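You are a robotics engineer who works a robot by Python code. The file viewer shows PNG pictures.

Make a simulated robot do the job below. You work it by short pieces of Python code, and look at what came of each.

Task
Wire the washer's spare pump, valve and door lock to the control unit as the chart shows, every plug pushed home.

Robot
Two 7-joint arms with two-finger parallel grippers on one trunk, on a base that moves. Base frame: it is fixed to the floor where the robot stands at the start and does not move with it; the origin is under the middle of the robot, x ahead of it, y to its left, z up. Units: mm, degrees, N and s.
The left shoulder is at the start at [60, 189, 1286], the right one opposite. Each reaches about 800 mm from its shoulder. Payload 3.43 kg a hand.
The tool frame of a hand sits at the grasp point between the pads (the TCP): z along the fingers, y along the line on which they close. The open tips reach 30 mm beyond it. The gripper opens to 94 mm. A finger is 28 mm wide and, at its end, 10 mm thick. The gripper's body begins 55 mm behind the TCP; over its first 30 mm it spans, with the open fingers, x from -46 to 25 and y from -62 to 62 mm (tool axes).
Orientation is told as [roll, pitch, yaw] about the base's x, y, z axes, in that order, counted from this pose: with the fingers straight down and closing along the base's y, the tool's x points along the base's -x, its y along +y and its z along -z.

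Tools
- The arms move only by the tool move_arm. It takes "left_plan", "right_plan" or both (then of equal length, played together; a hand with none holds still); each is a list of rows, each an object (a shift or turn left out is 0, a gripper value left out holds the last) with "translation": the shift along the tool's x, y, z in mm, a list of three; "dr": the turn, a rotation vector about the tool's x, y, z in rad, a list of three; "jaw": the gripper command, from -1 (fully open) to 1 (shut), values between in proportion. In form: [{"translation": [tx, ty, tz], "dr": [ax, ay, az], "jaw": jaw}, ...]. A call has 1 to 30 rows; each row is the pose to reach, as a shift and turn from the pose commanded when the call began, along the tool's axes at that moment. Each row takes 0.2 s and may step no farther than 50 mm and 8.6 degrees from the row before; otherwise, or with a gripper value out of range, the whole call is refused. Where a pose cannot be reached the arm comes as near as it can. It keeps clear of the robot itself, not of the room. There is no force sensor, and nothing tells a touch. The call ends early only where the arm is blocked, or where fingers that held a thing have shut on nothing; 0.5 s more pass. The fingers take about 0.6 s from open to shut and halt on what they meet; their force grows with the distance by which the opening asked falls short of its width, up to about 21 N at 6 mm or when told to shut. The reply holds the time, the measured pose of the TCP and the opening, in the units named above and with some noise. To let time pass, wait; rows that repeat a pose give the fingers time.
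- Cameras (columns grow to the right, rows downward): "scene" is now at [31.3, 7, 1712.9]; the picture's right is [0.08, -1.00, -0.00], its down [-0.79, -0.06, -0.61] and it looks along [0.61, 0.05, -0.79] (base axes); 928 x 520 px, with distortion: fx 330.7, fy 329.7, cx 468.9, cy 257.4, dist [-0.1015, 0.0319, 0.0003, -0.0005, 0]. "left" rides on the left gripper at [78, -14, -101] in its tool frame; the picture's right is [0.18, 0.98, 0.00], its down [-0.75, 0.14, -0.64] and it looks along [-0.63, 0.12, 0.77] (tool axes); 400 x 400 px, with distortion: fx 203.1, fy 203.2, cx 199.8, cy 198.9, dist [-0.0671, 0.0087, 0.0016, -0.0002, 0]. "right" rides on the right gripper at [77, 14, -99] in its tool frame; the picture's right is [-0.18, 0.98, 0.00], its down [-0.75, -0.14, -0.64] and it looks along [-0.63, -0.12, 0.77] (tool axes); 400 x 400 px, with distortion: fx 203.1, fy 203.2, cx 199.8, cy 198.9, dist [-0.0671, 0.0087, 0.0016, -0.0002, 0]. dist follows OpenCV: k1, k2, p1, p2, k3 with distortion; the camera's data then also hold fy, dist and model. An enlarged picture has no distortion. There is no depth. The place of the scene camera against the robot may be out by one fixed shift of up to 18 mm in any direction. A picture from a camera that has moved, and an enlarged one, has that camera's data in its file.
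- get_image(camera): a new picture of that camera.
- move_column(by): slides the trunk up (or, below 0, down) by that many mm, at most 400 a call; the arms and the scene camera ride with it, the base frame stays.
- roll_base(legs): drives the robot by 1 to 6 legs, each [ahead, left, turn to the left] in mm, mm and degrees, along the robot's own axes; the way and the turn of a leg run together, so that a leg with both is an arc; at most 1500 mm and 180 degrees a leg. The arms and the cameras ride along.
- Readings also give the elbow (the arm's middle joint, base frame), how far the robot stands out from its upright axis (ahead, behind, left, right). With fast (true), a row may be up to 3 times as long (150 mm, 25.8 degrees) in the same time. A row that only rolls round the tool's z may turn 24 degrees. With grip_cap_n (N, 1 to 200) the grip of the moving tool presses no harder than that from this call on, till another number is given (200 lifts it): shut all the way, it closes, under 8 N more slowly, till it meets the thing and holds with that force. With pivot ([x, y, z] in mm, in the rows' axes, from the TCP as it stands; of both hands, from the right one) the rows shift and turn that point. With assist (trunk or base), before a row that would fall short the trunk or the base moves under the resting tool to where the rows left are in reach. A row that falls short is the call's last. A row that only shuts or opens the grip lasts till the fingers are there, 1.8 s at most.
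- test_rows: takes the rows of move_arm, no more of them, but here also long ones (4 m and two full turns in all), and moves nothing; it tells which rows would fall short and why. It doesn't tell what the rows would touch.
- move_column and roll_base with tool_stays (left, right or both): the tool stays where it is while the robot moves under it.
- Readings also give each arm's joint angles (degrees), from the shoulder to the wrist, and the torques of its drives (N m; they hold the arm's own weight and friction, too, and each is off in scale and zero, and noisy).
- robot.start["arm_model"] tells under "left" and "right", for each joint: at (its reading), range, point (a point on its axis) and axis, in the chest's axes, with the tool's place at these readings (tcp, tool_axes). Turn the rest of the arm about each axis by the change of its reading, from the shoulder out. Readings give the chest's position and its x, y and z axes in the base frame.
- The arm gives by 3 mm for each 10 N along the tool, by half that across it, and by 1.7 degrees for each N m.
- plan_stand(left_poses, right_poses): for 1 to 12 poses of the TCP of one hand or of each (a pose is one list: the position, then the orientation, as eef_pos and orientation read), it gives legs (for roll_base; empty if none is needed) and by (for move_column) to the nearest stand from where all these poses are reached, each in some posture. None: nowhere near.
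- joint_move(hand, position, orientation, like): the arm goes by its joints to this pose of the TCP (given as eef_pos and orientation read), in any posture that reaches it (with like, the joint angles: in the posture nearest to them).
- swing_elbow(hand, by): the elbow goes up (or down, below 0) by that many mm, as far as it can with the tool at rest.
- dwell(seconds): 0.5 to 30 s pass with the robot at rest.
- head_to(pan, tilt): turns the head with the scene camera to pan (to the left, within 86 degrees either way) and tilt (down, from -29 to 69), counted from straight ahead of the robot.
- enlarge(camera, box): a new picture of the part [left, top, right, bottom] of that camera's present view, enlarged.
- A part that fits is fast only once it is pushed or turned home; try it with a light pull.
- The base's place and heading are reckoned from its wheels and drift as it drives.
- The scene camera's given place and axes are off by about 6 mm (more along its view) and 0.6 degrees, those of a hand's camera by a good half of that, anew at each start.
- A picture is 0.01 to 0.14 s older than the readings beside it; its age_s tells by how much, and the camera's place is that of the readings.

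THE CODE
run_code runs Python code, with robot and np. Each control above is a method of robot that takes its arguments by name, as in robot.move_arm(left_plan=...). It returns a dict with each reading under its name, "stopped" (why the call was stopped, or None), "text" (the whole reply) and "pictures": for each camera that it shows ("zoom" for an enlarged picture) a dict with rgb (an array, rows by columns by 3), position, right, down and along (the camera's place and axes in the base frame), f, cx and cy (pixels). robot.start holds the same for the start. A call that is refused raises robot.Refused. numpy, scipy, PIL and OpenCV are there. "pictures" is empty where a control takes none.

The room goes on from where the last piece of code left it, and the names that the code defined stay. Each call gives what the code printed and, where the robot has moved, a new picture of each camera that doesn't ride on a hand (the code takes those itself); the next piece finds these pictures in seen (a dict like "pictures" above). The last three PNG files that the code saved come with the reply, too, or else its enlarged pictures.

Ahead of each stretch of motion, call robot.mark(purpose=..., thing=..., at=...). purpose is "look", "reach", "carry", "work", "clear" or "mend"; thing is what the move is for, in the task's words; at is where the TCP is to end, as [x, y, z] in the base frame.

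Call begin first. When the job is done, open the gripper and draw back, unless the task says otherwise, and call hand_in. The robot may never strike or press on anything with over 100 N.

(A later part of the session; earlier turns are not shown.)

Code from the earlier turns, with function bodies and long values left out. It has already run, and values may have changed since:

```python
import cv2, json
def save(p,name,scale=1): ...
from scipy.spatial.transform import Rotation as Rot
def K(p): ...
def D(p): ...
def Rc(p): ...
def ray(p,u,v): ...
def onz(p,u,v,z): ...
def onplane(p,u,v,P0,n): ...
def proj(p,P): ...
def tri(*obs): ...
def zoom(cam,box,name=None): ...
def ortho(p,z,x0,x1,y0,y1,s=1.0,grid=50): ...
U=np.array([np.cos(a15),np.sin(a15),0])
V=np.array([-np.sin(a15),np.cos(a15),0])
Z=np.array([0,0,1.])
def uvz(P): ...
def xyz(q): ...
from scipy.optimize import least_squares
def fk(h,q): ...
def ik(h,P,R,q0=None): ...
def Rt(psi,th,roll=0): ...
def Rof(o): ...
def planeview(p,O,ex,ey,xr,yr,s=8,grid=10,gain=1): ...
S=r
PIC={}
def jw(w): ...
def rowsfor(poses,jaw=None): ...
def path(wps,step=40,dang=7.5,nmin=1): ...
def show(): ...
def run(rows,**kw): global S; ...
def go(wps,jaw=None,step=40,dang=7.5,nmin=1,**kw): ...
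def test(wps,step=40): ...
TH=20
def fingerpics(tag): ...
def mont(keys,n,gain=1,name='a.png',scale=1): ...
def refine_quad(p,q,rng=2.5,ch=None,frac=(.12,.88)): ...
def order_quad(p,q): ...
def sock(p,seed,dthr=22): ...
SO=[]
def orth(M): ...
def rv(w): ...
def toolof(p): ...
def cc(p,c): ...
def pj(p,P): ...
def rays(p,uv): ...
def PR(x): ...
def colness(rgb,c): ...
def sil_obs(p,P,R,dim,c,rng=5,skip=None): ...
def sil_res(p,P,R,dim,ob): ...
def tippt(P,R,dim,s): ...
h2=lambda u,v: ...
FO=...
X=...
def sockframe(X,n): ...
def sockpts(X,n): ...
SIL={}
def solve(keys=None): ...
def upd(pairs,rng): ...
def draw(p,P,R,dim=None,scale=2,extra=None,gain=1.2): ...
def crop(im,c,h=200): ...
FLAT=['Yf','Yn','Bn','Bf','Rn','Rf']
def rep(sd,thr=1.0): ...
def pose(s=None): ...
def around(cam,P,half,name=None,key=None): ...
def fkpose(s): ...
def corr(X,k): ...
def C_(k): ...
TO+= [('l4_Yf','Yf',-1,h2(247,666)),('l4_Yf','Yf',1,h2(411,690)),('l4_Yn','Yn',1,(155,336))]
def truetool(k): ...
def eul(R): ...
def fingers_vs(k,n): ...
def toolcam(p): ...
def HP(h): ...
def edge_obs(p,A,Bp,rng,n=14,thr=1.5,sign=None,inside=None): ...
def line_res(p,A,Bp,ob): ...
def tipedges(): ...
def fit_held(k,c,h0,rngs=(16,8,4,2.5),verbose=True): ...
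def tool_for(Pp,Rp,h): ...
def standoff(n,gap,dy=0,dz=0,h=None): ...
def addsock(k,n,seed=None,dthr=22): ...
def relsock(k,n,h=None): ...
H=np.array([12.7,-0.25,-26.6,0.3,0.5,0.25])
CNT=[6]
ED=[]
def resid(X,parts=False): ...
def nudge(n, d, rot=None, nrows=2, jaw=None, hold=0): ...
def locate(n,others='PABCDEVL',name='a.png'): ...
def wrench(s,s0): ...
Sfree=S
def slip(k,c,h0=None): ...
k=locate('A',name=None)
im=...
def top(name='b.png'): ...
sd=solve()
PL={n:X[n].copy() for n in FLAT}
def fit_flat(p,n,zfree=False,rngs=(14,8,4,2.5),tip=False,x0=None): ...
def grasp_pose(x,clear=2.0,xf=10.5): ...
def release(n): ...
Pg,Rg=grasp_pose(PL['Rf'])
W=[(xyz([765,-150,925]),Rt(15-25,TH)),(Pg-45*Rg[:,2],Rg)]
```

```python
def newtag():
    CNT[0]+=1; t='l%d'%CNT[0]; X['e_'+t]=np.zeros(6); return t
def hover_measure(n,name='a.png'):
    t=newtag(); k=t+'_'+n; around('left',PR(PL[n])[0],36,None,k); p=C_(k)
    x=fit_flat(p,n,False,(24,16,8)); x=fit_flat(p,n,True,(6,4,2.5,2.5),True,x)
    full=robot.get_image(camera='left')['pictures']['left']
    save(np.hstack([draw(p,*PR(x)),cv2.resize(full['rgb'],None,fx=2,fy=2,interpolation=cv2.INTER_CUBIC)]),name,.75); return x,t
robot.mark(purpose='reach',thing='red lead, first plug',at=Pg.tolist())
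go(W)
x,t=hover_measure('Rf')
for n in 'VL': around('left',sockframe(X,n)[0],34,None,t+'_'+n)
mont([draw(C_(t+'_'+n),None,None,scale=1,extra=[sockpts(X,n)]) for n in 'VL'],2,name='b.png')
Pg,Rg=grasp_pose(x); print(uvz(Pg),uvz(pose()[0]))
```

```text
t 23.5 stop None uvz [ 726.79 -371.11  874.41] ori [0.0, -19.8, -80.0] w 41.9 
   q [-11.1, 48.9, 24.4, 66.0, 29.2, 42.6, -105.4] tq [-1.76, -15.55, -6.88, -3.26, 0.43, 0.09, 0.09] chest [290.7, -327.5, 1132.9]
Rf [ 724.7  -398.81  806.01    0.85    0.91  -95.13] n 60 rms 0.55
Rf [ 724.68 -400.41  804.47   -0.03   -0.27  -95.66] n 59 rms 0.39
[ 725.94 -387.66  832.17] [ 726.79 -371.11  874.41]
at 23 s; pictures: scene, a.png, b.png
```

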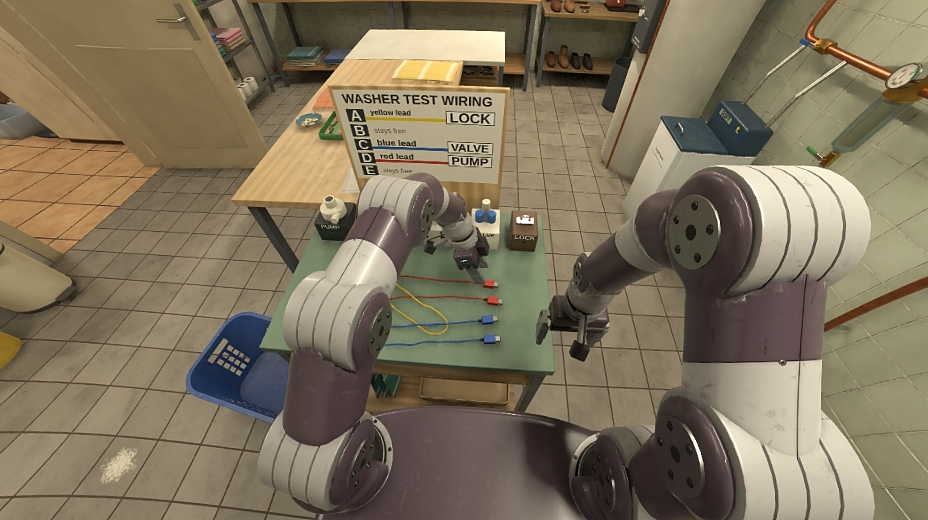

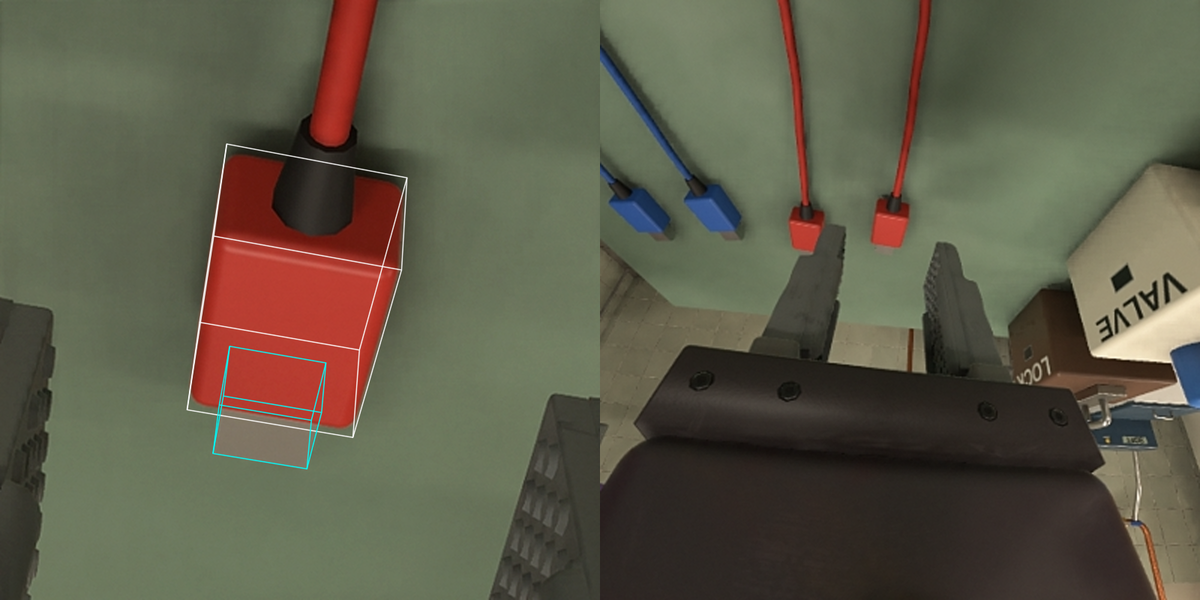

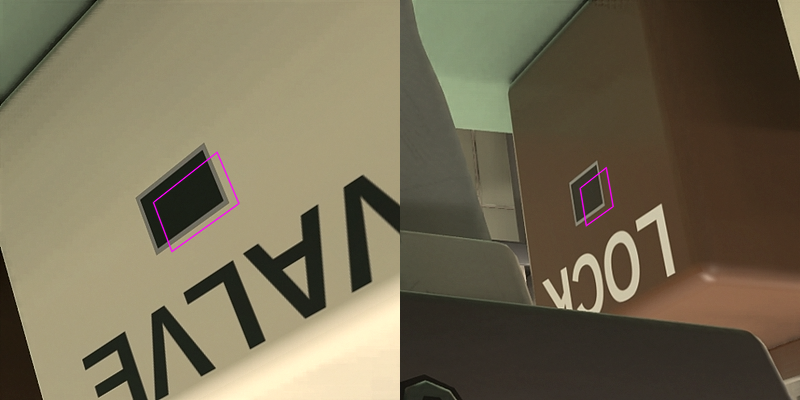

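```python
addsock(t+'_V','V',(183,198)); addsock(t+'_L','L',(187,193),12); solve(['e_'+t,'V','L']); print(X['e_'+t],X['V'],X['L'])
H0=np.array([12.8,-0.2,-27.3,0,0.3,0.])
def grab(n,x,clear=1.7,w=None):
    global H
    Pg,Rg=grasp_pose(x,clear); ps=path([(Pg-18*Rg[:,2],Rg),(Pg,Rg)],step=18); w=w or S['left_width']
    run(rowsfor(ps+[(Pg,Rg)]*2,[jw(w)]*len(ps)+[jw(min(w,30)),1]))
    t=newtag(); P,R=pose(); around('left',P+R@HP(H0)[0],34,None,t+'_H'); H=fit_held(t+'_H',n[0],H0)
    save(draw(toolcam(PIC[t+'_H']),*HP(H)),'a.png'); return t
t=grab('Rf',x)
around('left',sockframe(X,'V')[0],34,None,t+'_V'); addsock(t+'_V','V'); solve(['e_'+t]); P,R=truetool(t+'_H'); print('plug',uvz(P+R@HP(H)[0]),eul(R@HP(H)[1]))
```

```text
l12_V V shift [-14.28  -2.71] shape 1.02
l12_L L shift [-9.75 -3.26] shape 0.68
[ 1.2   0.16 -0.77 -0.11  0.09 -0.01] [   0.58 -380.32   -0.01] [   0.69 -495.23    0.08]
t 26.2 stop None uvz [ 726.49 -385.61  834.5 ] ori [0.2, -20.0, -80.7] w 19.2 
   q [-12.7, 55.2, 25.0, 61.8, 31.2, 39.9, -106.9] tq [-1.43, -15.35, -6.69, -3.32, 0.39, -0.12, 0.1] chest [290.5, -327.7, 1132.9]
held [ 14.14  -0.19 -27.25   1.35   0.72   0.  ] +- [0.49 0.08 0.36 0.31 0.23 0.11] n 37 [12, 6] rms 0.6
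l13_V V shift [-6.17  7.65] shape 0.62
plug [ 725.98 -399.48  806.31] [  1.6    0.79 -80.62]
at 26 s; pictures: scene, a.png
```

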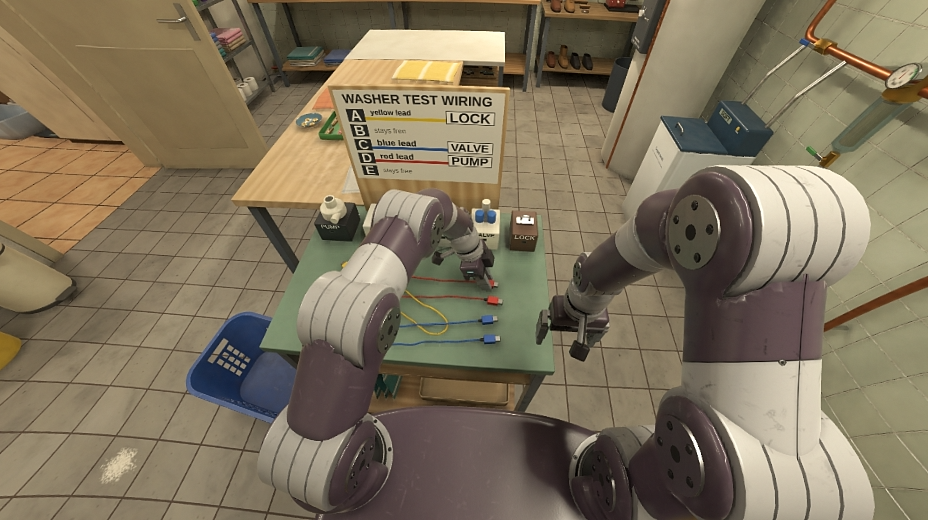

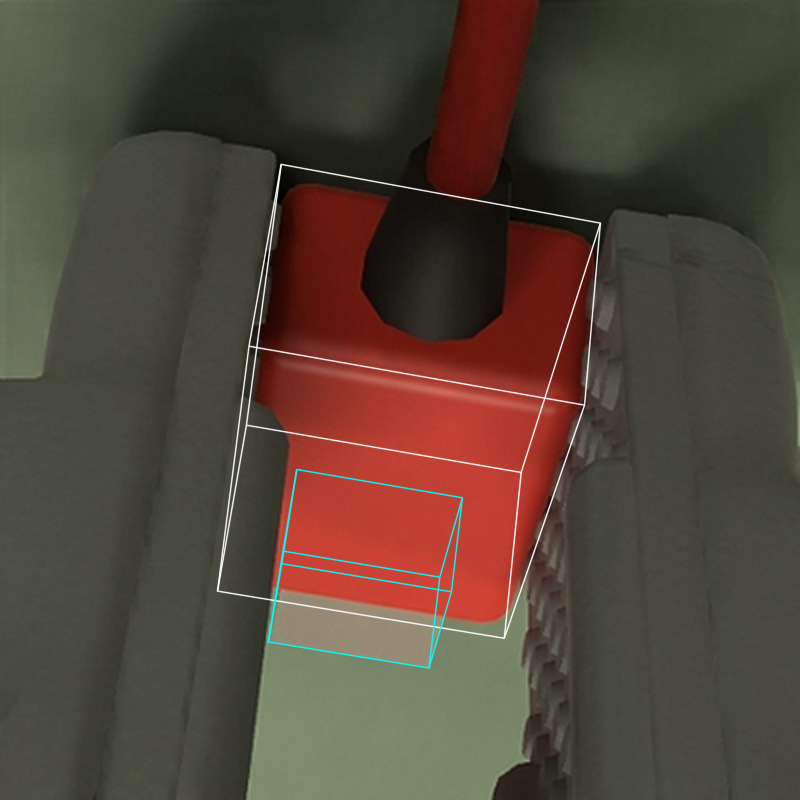

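```python
def wp(u,v,z,yaw): return tool_for(xyz([u,v,z]),Rot.from_euler('z',15+yaw,degrees=True).as_matrix(),H)
Hg=H.copy()
Ps,Rs=standoff('D',9)
robot.mark(purpose='carry',thing='red lead, plug to socket D',at=Ps.tolist())
go([wp(728,-390,830,-88),wp(745,-310,848,-46),wp(785,-222,846,-9),(Ps,Rs)],step=30)
k=locate('D','BCEV'); H1=fit_held(k,'R',H,(6,4,2.5)); relsock(k,'D'); relsock(k,'D',H1); save(PIC[k[:-1]+'full'],'b.png',2)
```

```text
t 30.1 stop None uvz [ 804.43 -212.54  868.84] ori [-1.6, -20.5, 15.1] w 19.2 
   q [0.2, 58.4, 2.9, 83.8, 3.4, 14.8, -3.1] tq [-1.39, -15.99, -6.77, -3.32, 0.13, -0.32, 0.04] chest [292.0, -327.2, 1132.4]
l14 used ['E', 'B', 'e01:0.1', 'e03:-0.2', 'e12:-0.2'] e [-0.27  0.86  0.36 -0.05  0.01 -0.04]
held [ 13.72  -0.25 -27.01   1.22   0.84   0.13] +- [0.49 0.08 0.36 0.31 0.23 0.11] n 33 [12, 6] rms 0.56
tip rel socket [-6.36 -3.2  -1.5 ] body front [-19.36  -3.13  -1.46] angles [-0.07  0.18 -0.31]
tip rel socket [-6.79 -3.19 -1.32] body front [-19.79  -3.15  -1.25] angles [-0.21  0.29 -0.19]
at 30 s; pictures: scene, a.png, b.png
```

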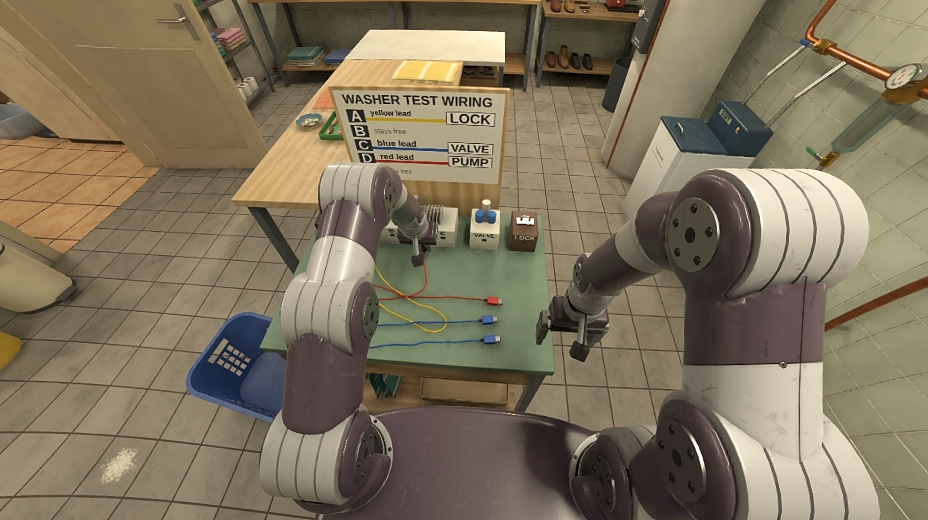

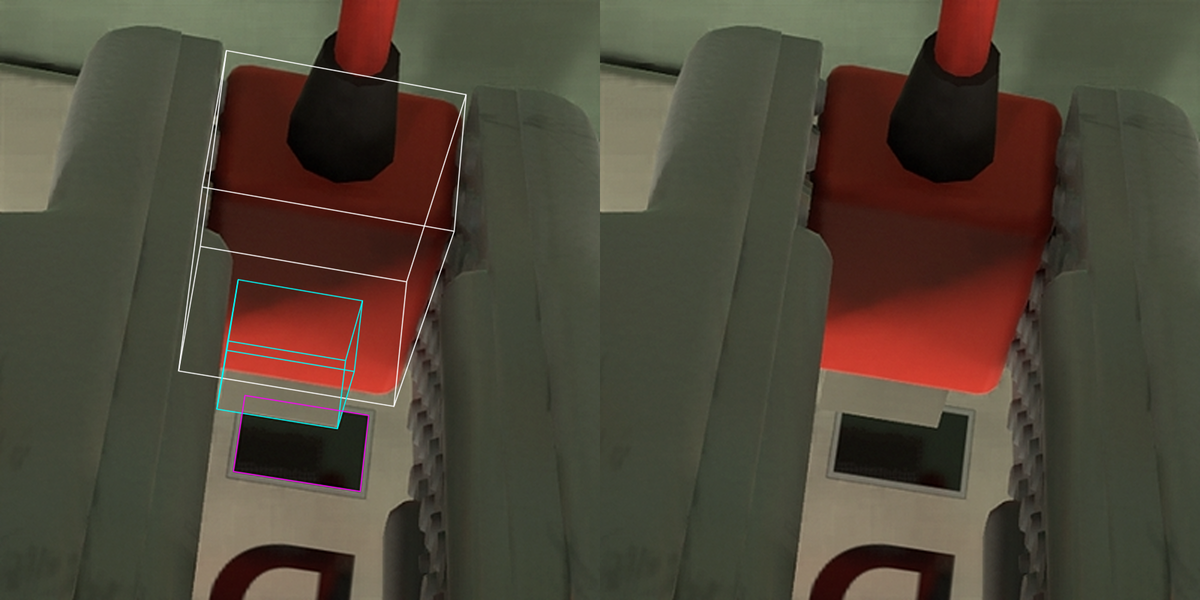

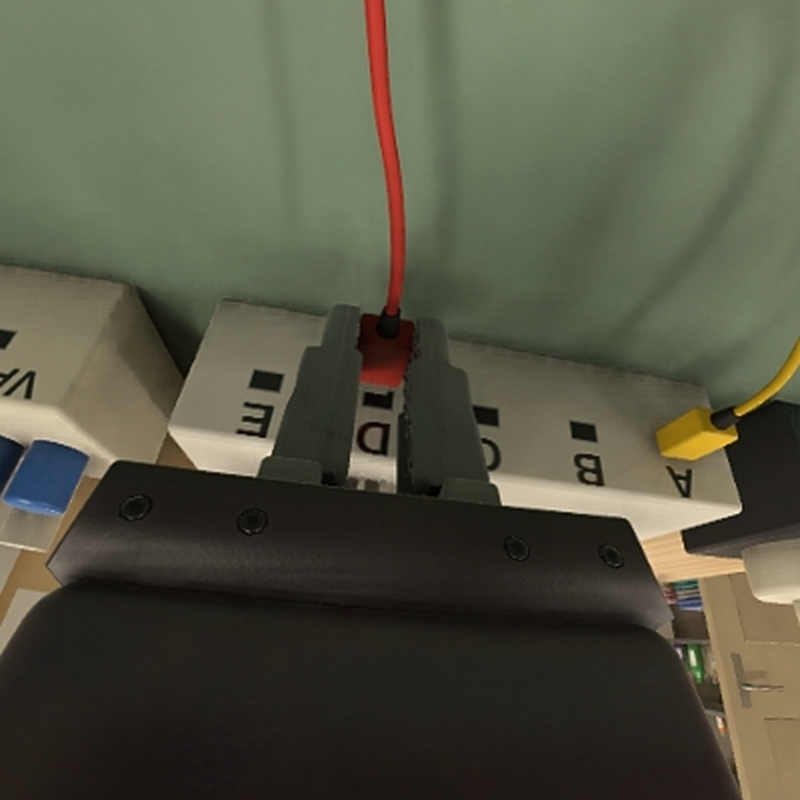

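```python
H=H1
def centre(n,k,oth,gap=2.5):
    tip,Rr=relsock(k,n); rot=-np.degrees(Rot.from_matrix(Rr).as_rotvec()); rot[np.abs(rot)<.4]=0
    nudge(n,[max(0,-tip[0]-gap),-tip[1],-tip[2]],rot,2); k=locate(n,oth); tip,_=relsock(k,n); return k,tip
def push(n,c,tip,oth,over=3.8):
    global Sfree
    Sfree=S; P,R=pose(); O,Rs=sockframe(X,n); L=13-tip[0]+over; m=6
    run(rowsfor([(P+Rs@[L*s,-tip[1],-tip[2]],R) for s in [.08,.24,.44,.64,.84,1]])); print('F',wrench(S,Sfree))
    k=locate(n,oth); relsock(k,n,slip(k,c)); return k
robot.mark(purpose='work',thing='red plug into socket D',at=standoff('D',-13)[0].tolist())
k,tip=centre('D',k,'BCEV')
if np.abs(tip[1:]).max()<0.7: k=push('D','R',tip,'BCEV')
```

```text
tip rel socket [-6.79 -3.19 -1.32] body front [-19.79  -3.15  -1.25] angles [-0.21  0.29 -0.19]
t 30.9 stop None uvz [ 808.15 -209.43  870.85] ori [-1.6, -20.4, 15.1] w 19.2 
   q [0.7, 58.8, 2.7, 83.0, 4.0, 15.5, -4.1] tq [-1.59, -15.91, -6.94, -3.4, 0.1, -0.43, 0.08] chest [292.1, -327.2, 1132.4]
l15 used ['E', 'B', 'e01:0.2', 'e03:0.2'] e [ 0.98  0.11  0.14  0.   -0.02  0.02]
tip rel socket [-3.96  0.89 -0.16] body front [-16.96   0.95  -0.06] angles [-0.19  0.45 -0.25]
at 31 s; pictures: scene, a.png
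```

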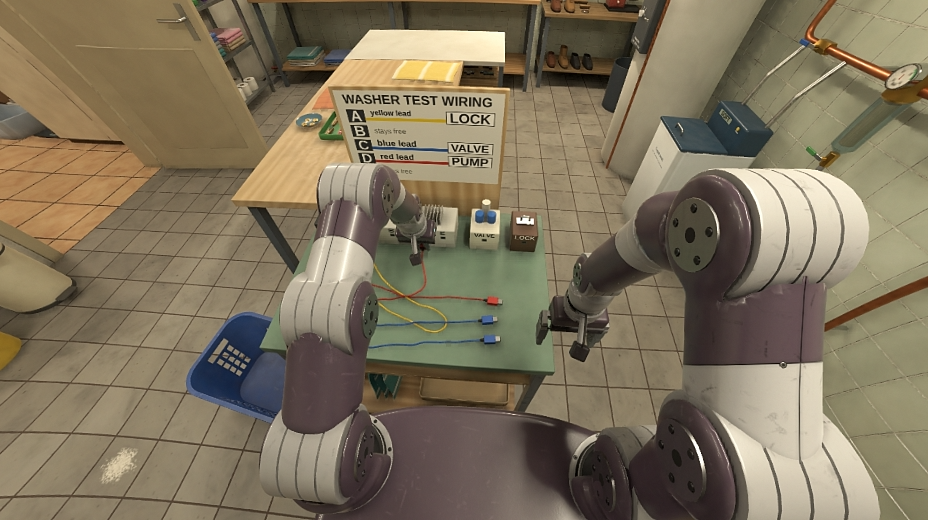

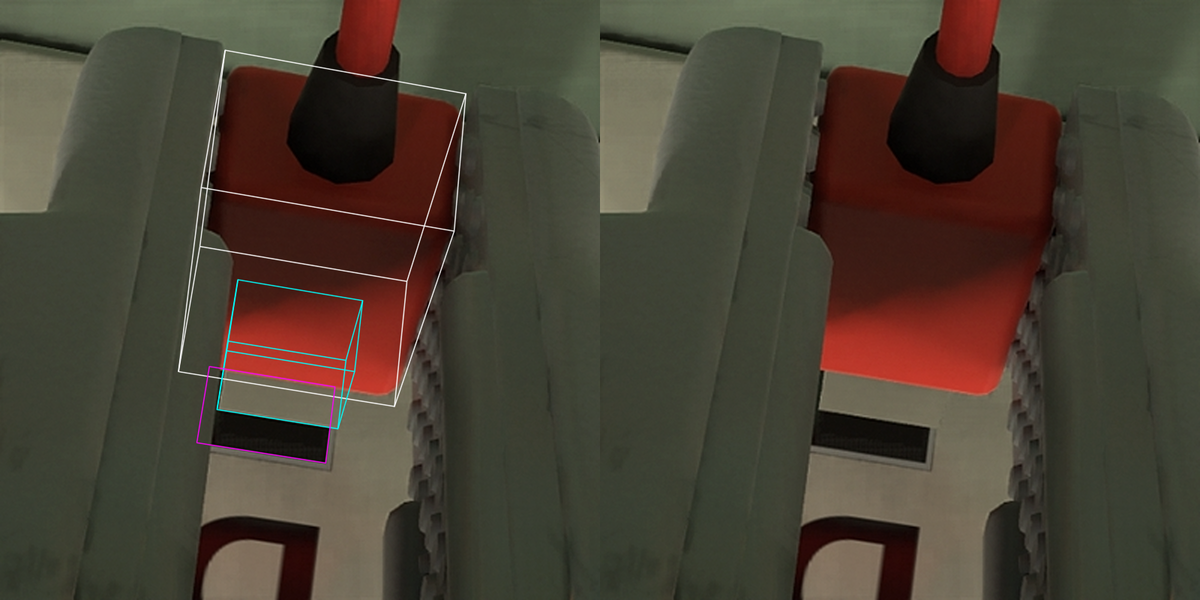

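```python
k=push('D','R',tip*[1,.8,1],'BCEV',4.2)
```

```text
t 32.5 stop None uvz [ 824.94 -210.81  869.68] ori [-1.5, -19.9, 15.1] w 19.2 
   q [0.6, 62.4, 0.8, 77.0, 3.0, 20.3, -2.9] tq [-1.41, -18.03, -8.36, -5.6, 0.08, -2.34, 0.07] chest [290.1, -327.9, 1134.1]
F [5.6  0.36 0.06]
l16 used ['E', 'B'] e [ 0.91  1.7  -0.5  -0.06 -0.01 -0.02]
slip in hand [-0.03  0.03  0.02 -0.03  0.1   0.11]
tip rel socket [12.91 -0.11  0.16] body front [-0.09 -0.12  0.38] angles [-0.2   0.96  0.02]
at 32 s; pictures: scene, a.png
```

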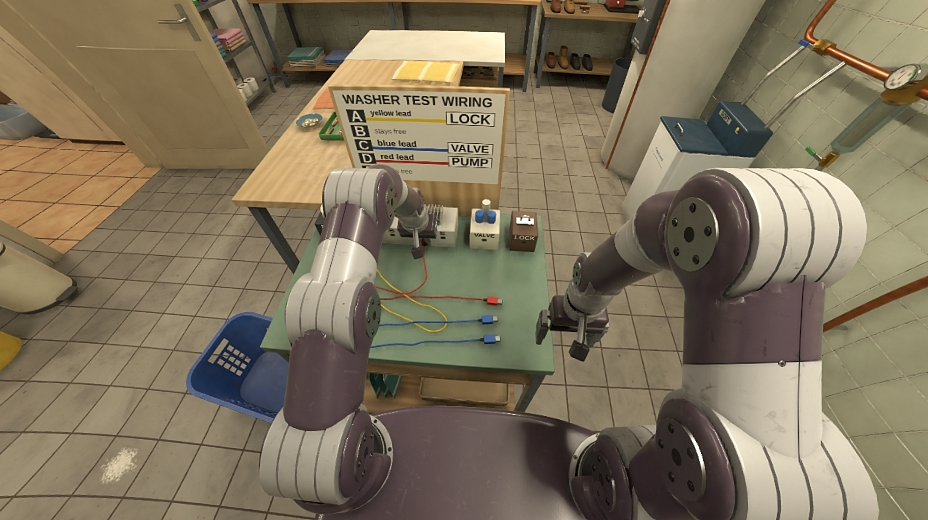

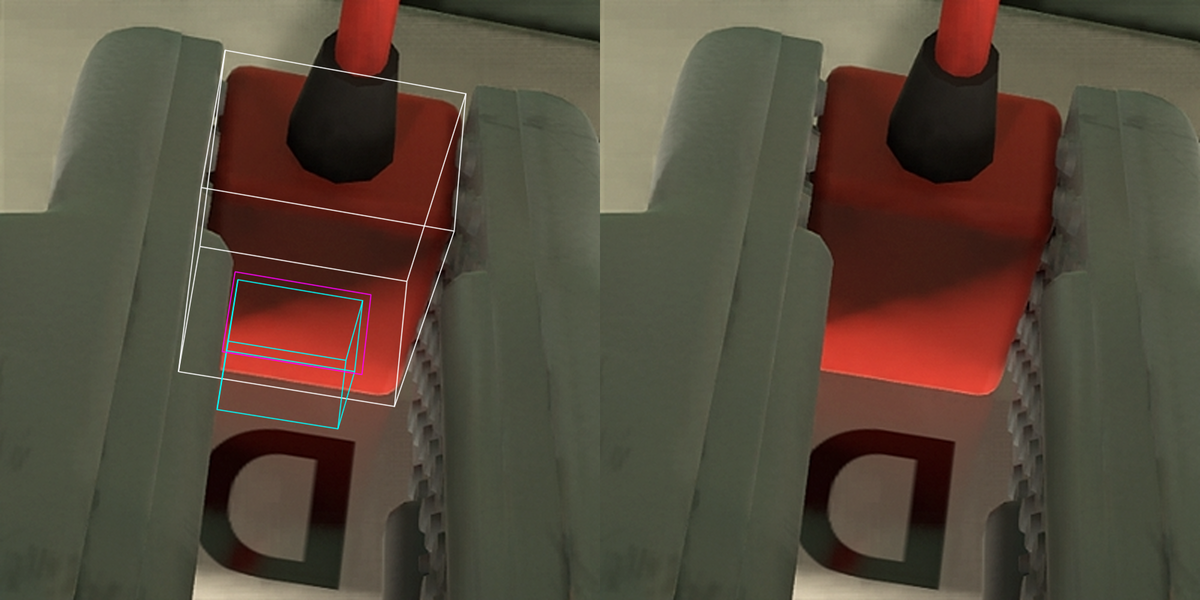

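```python
def pull(n,c,oth,d=6.9):
    nudge(n,[-d,0,0],None,2); print('F',wrench(S,Sfree))
    k=locate(n,oth,None); tip,_=relsock(k,n,slip(k,c)); return k,tip
k,tip=pull('D','R','BCEV')
if tip[0]>12.4:
    release('D')
    around('left',sockframe(X,'D')[0]-10*U,36,'a.png')
    save(robot.get_image(camera='left')['pictures']['left'],'c.png',2)
top()
```

```text
t 33.0 stop None uvz [ 823.82 -210.2   871.39] ori [-1.6, -21.0, 15.1] w 19.2 
   q [0.7, 61.2, 1.6, 78.8, 3.7, 17.6, -3.7] tq [-0.8, -14.97, -5.93, -1.95, 0.01, 0.68, 0.08] chest [293.0, -325.7, 1133.1]
F [-4.24  1.33  0.75]
l17 used ['E', 'B'] e [ 0.58  0.02  1.11  0.01 -0.02 -0.01]
slip in hand [-0.01  0.02  0.02 -0.01  0.08  0.29]
tip rel socket [12.87 -0.02  0.31] body front [-0.13 -0.04  0.28] angles [-0.28 -0.13  0.1 ]
t 34.5 stop None uvz [ 807.22 -208.52  913.22] ori [-1.7, -20.8, 15.2] w 42.0 
   q [0.8, 53.4, 2.1, 85.1, 3.8, 19.2, -3.7] tq [-1.62, -15.48, -7.12, -3.8, -0.01, -0.33, 0.12] chest [292.1, -326.8, 1132.3]
at 34 s; pictures: scene, a.png, c.png, b.png
```

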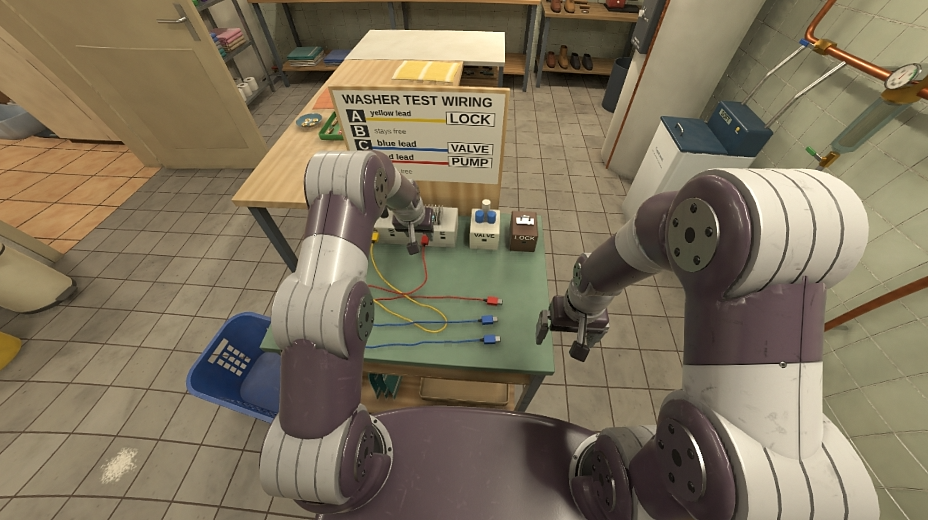

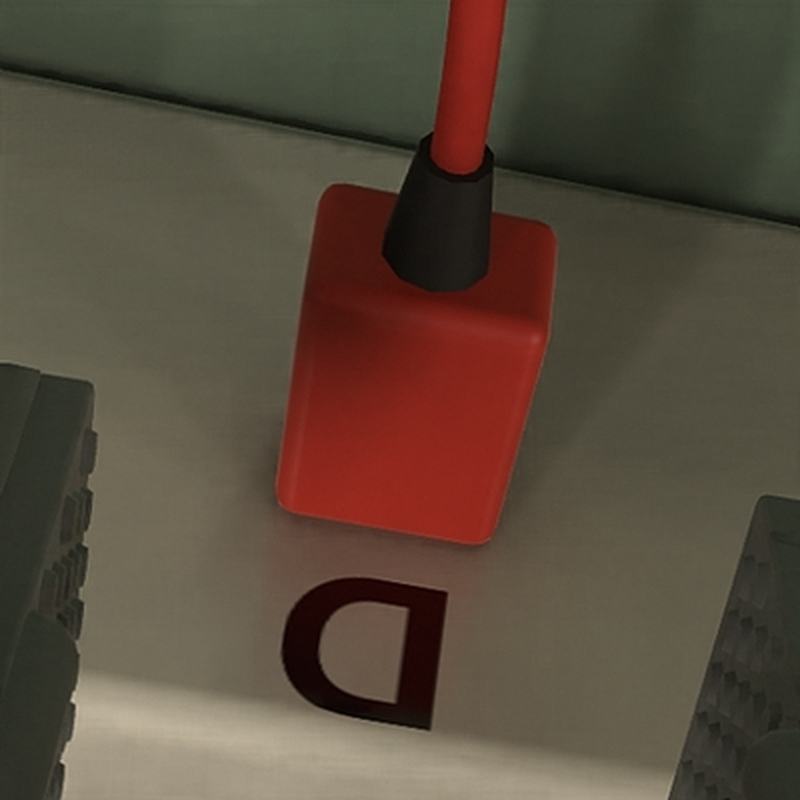

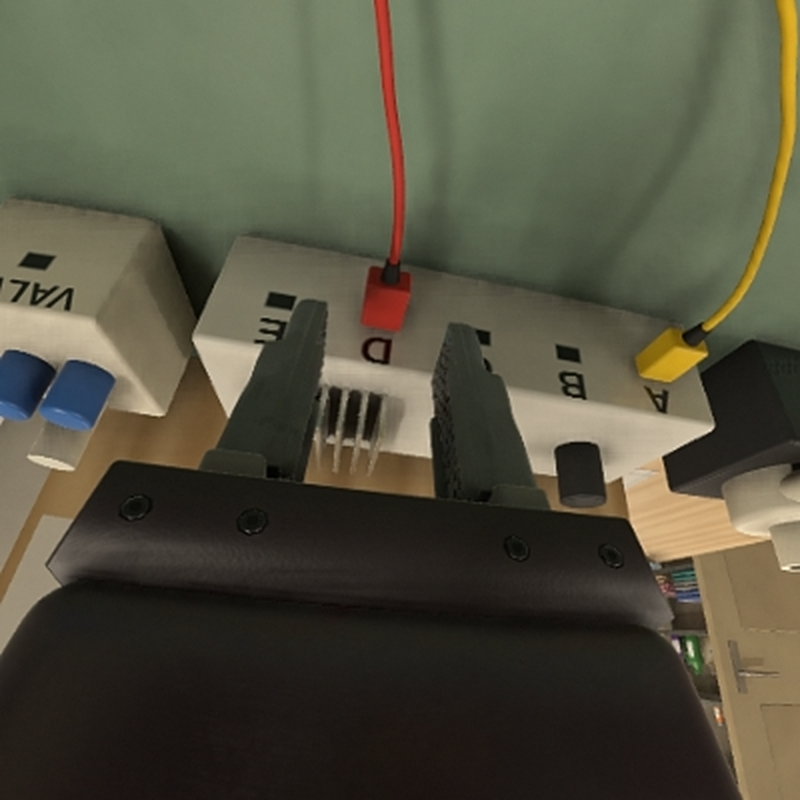

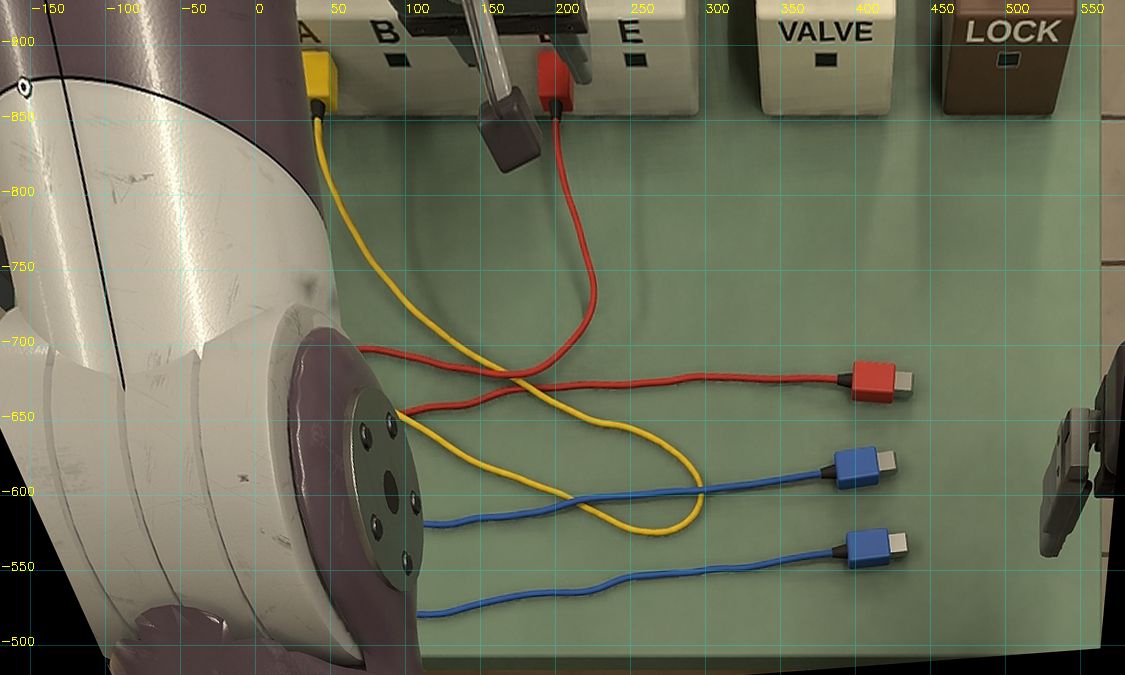

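```python
p=robot.get_image(camera='right')['pictures']['right']; save(p,'a.png',2)
z=around('right',PR(PL['Yn'])[0],34); q=cc(z,np.zeros(6)); save(draw(q,*PR(PL['Yn'])),'b.png')
```

```text
at 34 s; pictures: a.png, b.png
```

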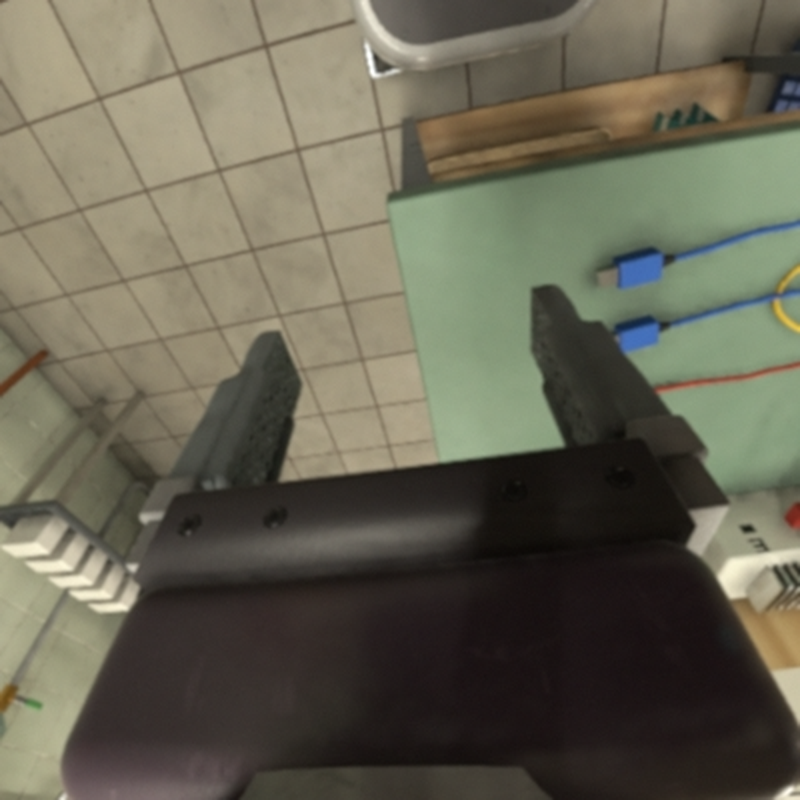

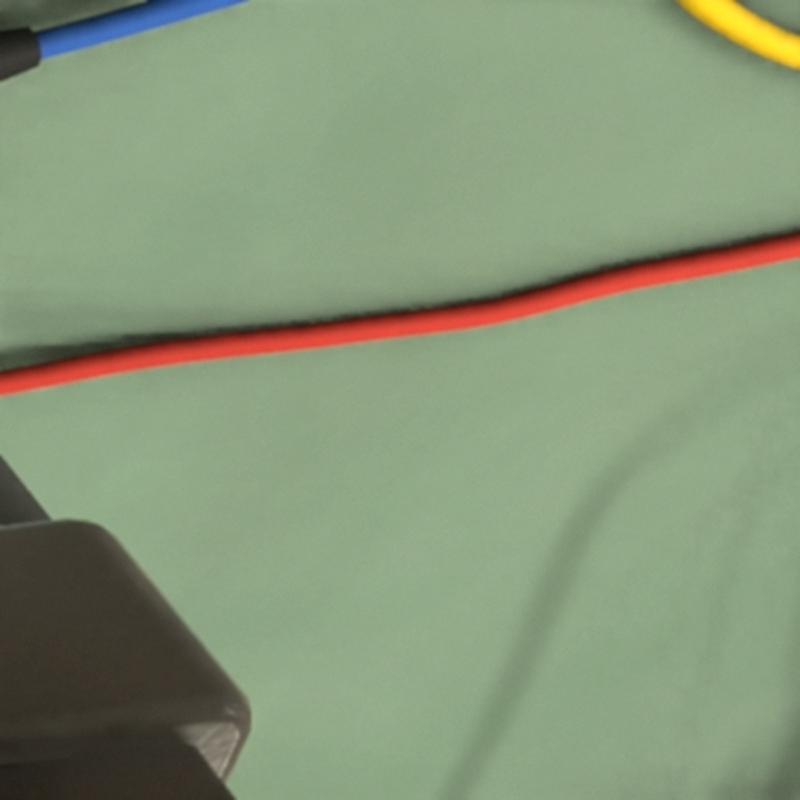

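```python
PL['Yn']=PL['Yn']+[-1,3,0,0,0,-8]
Pg,Rg=grasp_pose(PL['Yn'])
robot.mark(purpose='reach',thing='yellow lead, second plug',at=Pg.tolist())
go([(xyz([765,-125,920]),Rt(15+22,TH)),(Pg-55*Rg[:,2],Rg)])
x,t=hover_measure('Yn')
top()
```

```text
t 37.1 stop None uvz [734.66 -15.19 887.25] ori [0.1, -20.0, 64.7] w 42.0 
   q [17.9, 48.0, 12.5, 86.5, -35.4, 19.7, 64.5] tq [-1.35, -14.65, -6.86, -2.98, 0.02, -0.07, 0.02] chest [292.1, -326.3, 1132.3]
Yn [751.49  12.32 806.02   0.17   0.6   41.44] n 59 rms 0.3
Yn [751.84  12.83 805.4   -0.07   0.03  41.07] n 58 rms 0.55
at 37 s; pictures: scene, a.png, b.png
```

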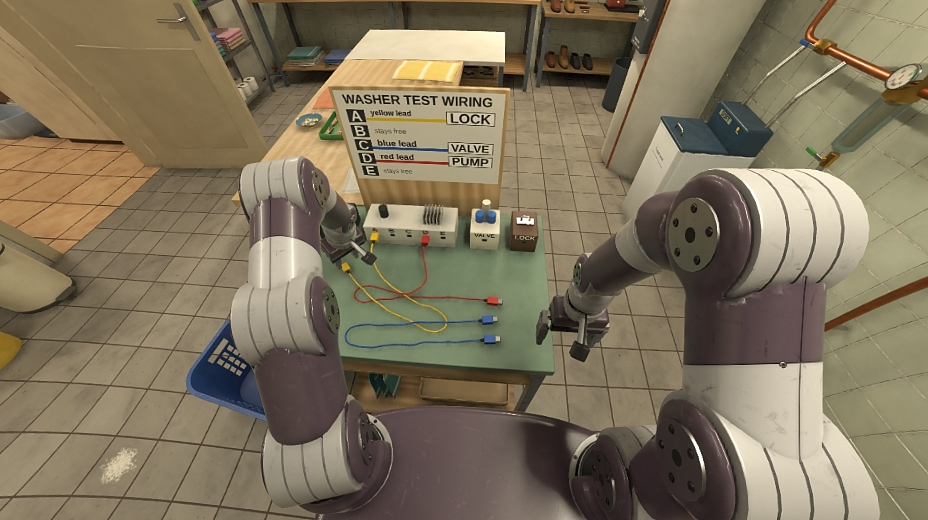

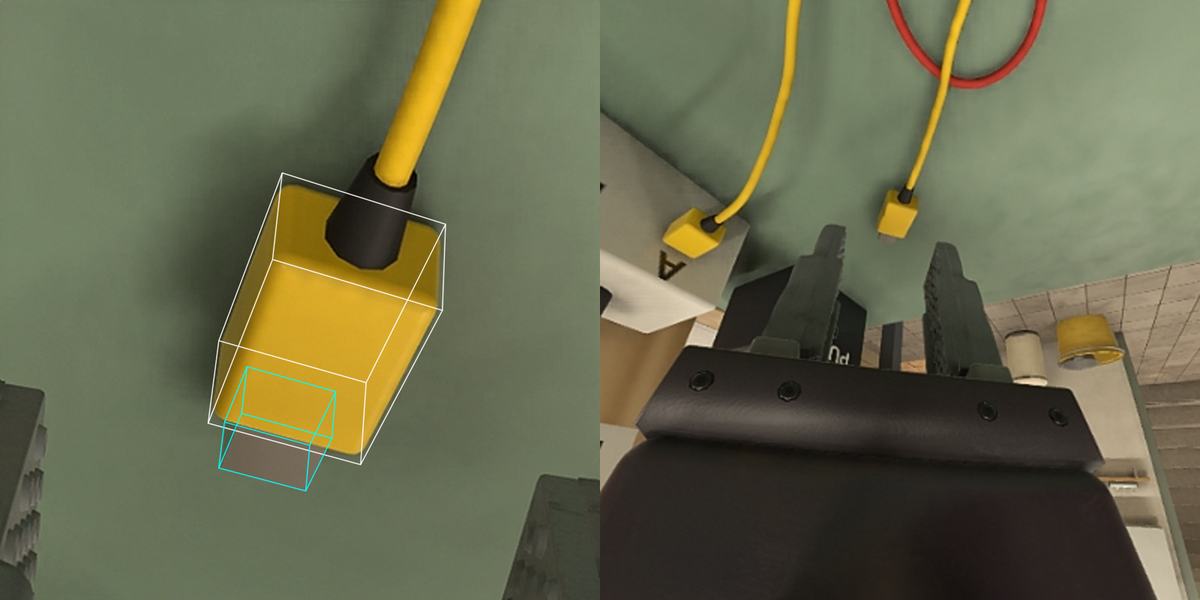

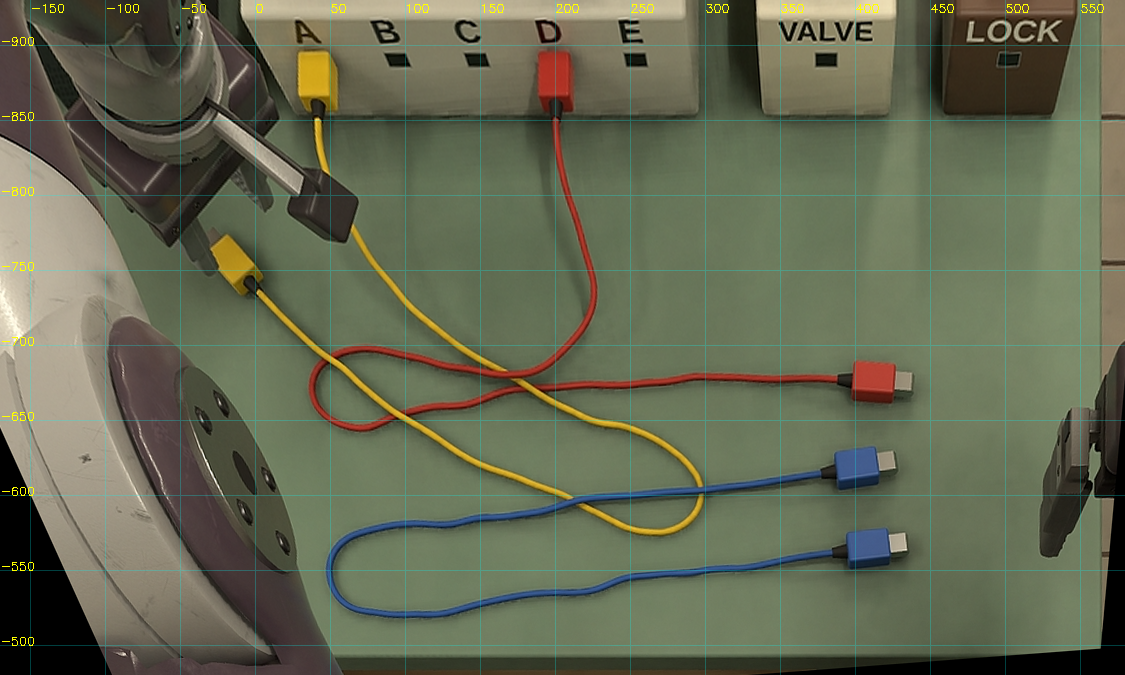

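```python
t=grab('Yn',x); Hg=H.copy(); tg=t
around('left',sockframe(X,'B')[0],34,None,t+'_B'); around('left',sockframe(X,'P')[0],34,None,t+'_P')
if np.abs(H-H0).max()<3.5 and 17<S['left_width']<21:
    Ps,Rs=standoff('L',10)
    robot.mark(purpose='carry',thing='yellow lead, plug to LOCK',at=Ps.tolist())
    W=[wp(752,-2,856,34),wp(770,-110,892,0),wp(778,-340,880,-28)]
    test(W+[wp(790,-465,852,-10),(Ps,Rs),standoff('L',-18)])
    go(W,step=35)
    top()
```

```text
t 39.1 stop None uvz [740.93   5.82 833.56] ori [0.3, -20.1, 56.2] w 19.3 
   q [21.3, 57.1, 12.2, 80.9, -35.1, 13.6, 53.6] tq [-1.55, -15.23, -7.08, -2.88, 0.03, -0.17, 0.09] chest [291.7, -326.4, 1133.1]
held [ 12.01  -0.17 -26.36   0.29  -0.41   0.41] +- [0.48 0.08 0.36 0.31 0.24 0.11] n 36 [12, 6] rms 0.66
every row is in reach
t 42.1 stop None uvz [ 764.61 -336.34  906.84] ori [-0.3, -19.8, -13.7] w 19.3 
   q [-11.7, 49.2, 6.5, 89.0, 18.2, 17.7, -33.0] tq [-1.13, -15.59, -6.57, -3.32, 0.12, -0.21, 0.08] chest [291.7, -327.7, 1133.2]
at 42 s; pictures: scene, a.png, b.png
```

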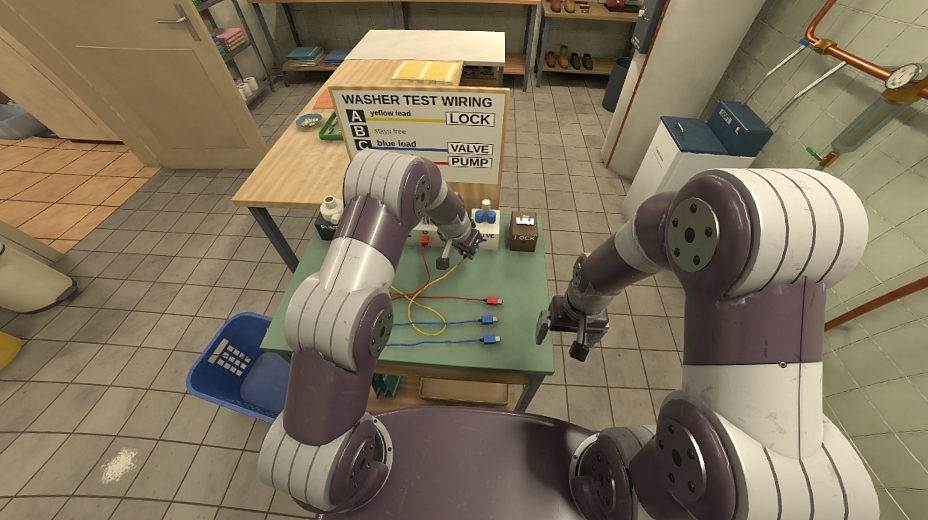

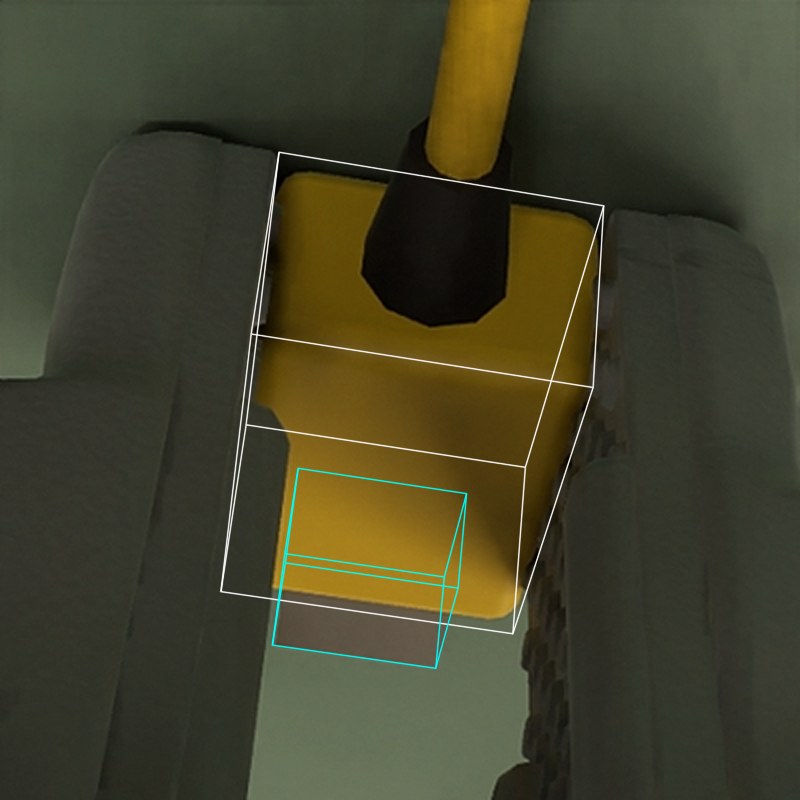

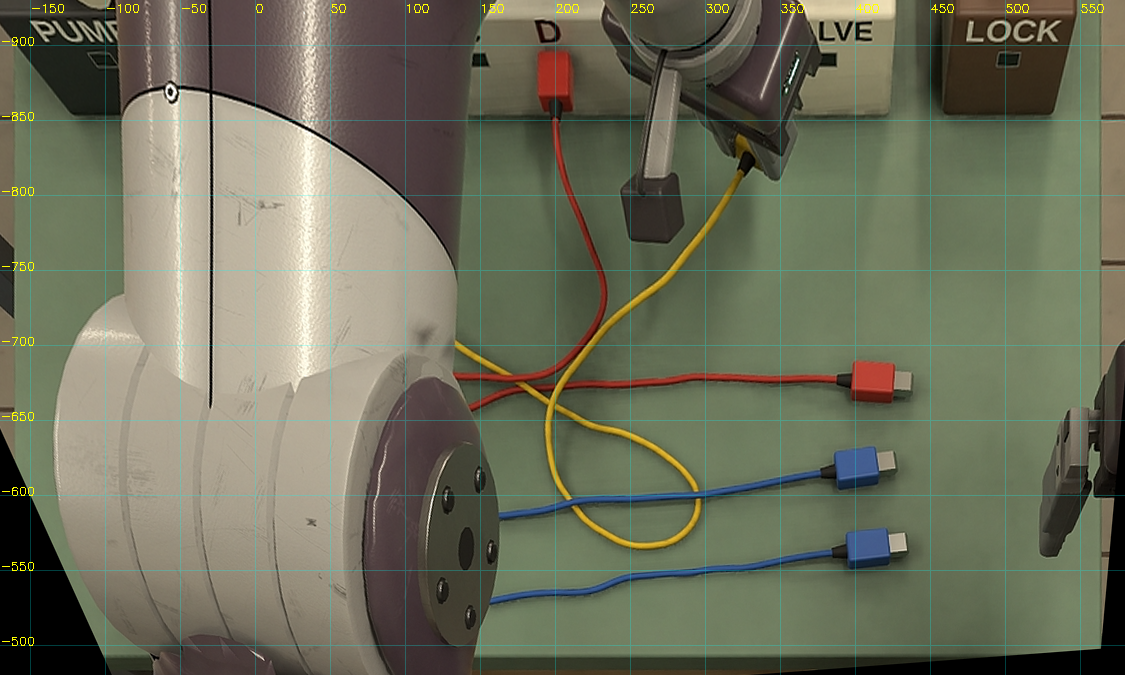

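```python
t=newtag()
for n in 'EVL': around('left',sockframe(X,n)[0],34,None,t+'_'+n)
tm=t
go([wp(790,-462,852,-11),(Ps,Rs)],step=28)
k=locate('L','EV'); H1=fit_held(k,'Y',H,(6,4,2.5)); relsock(k,'L'); relsock(k,'L',H1); save(PIC[k[:-1]+'full'],'c.png',2); top()
```

```text
t 44.6 stop None uvz [ 805.4  -492.72  869.82] ori [-0.6, -19.5, 14.7] w 18.7 
   q [-30.3, 76.4, -4.2, 53.3, -15.3, 38.7, 41.0] tq [-1.5, -17.89, -7.57, -3.79, -0.19, -0.4, 0.14] chest [291.8, -328.0, 1133.3]
l21 used ['V', 'e01:-0.7', 'e03:2.4', 'e23:0.2'] e [ 0.25 -0.84  1.61  0.07 -0.02 -0.04]
held [ 12.    -0.12 -26.5   -0.07  -0.75   0.1 ] +- [0.47 0.07 0.35 0.3  0.24 0.1 ] n 37 [12, 6] rms 0.58
tip rel socket [-8.43  2.22 -2.24] body front [-21.43   2.21  -2.24] angles [-0.29  0.02  0.06]
tip rel socket [-8.44  2.12 -2.23] body front [-21.44   2.18  -2.3 ] angles [-0.65 -0.32 -0.25]
at 45 s; pictures: scene, a.png, c.png, b.png
```

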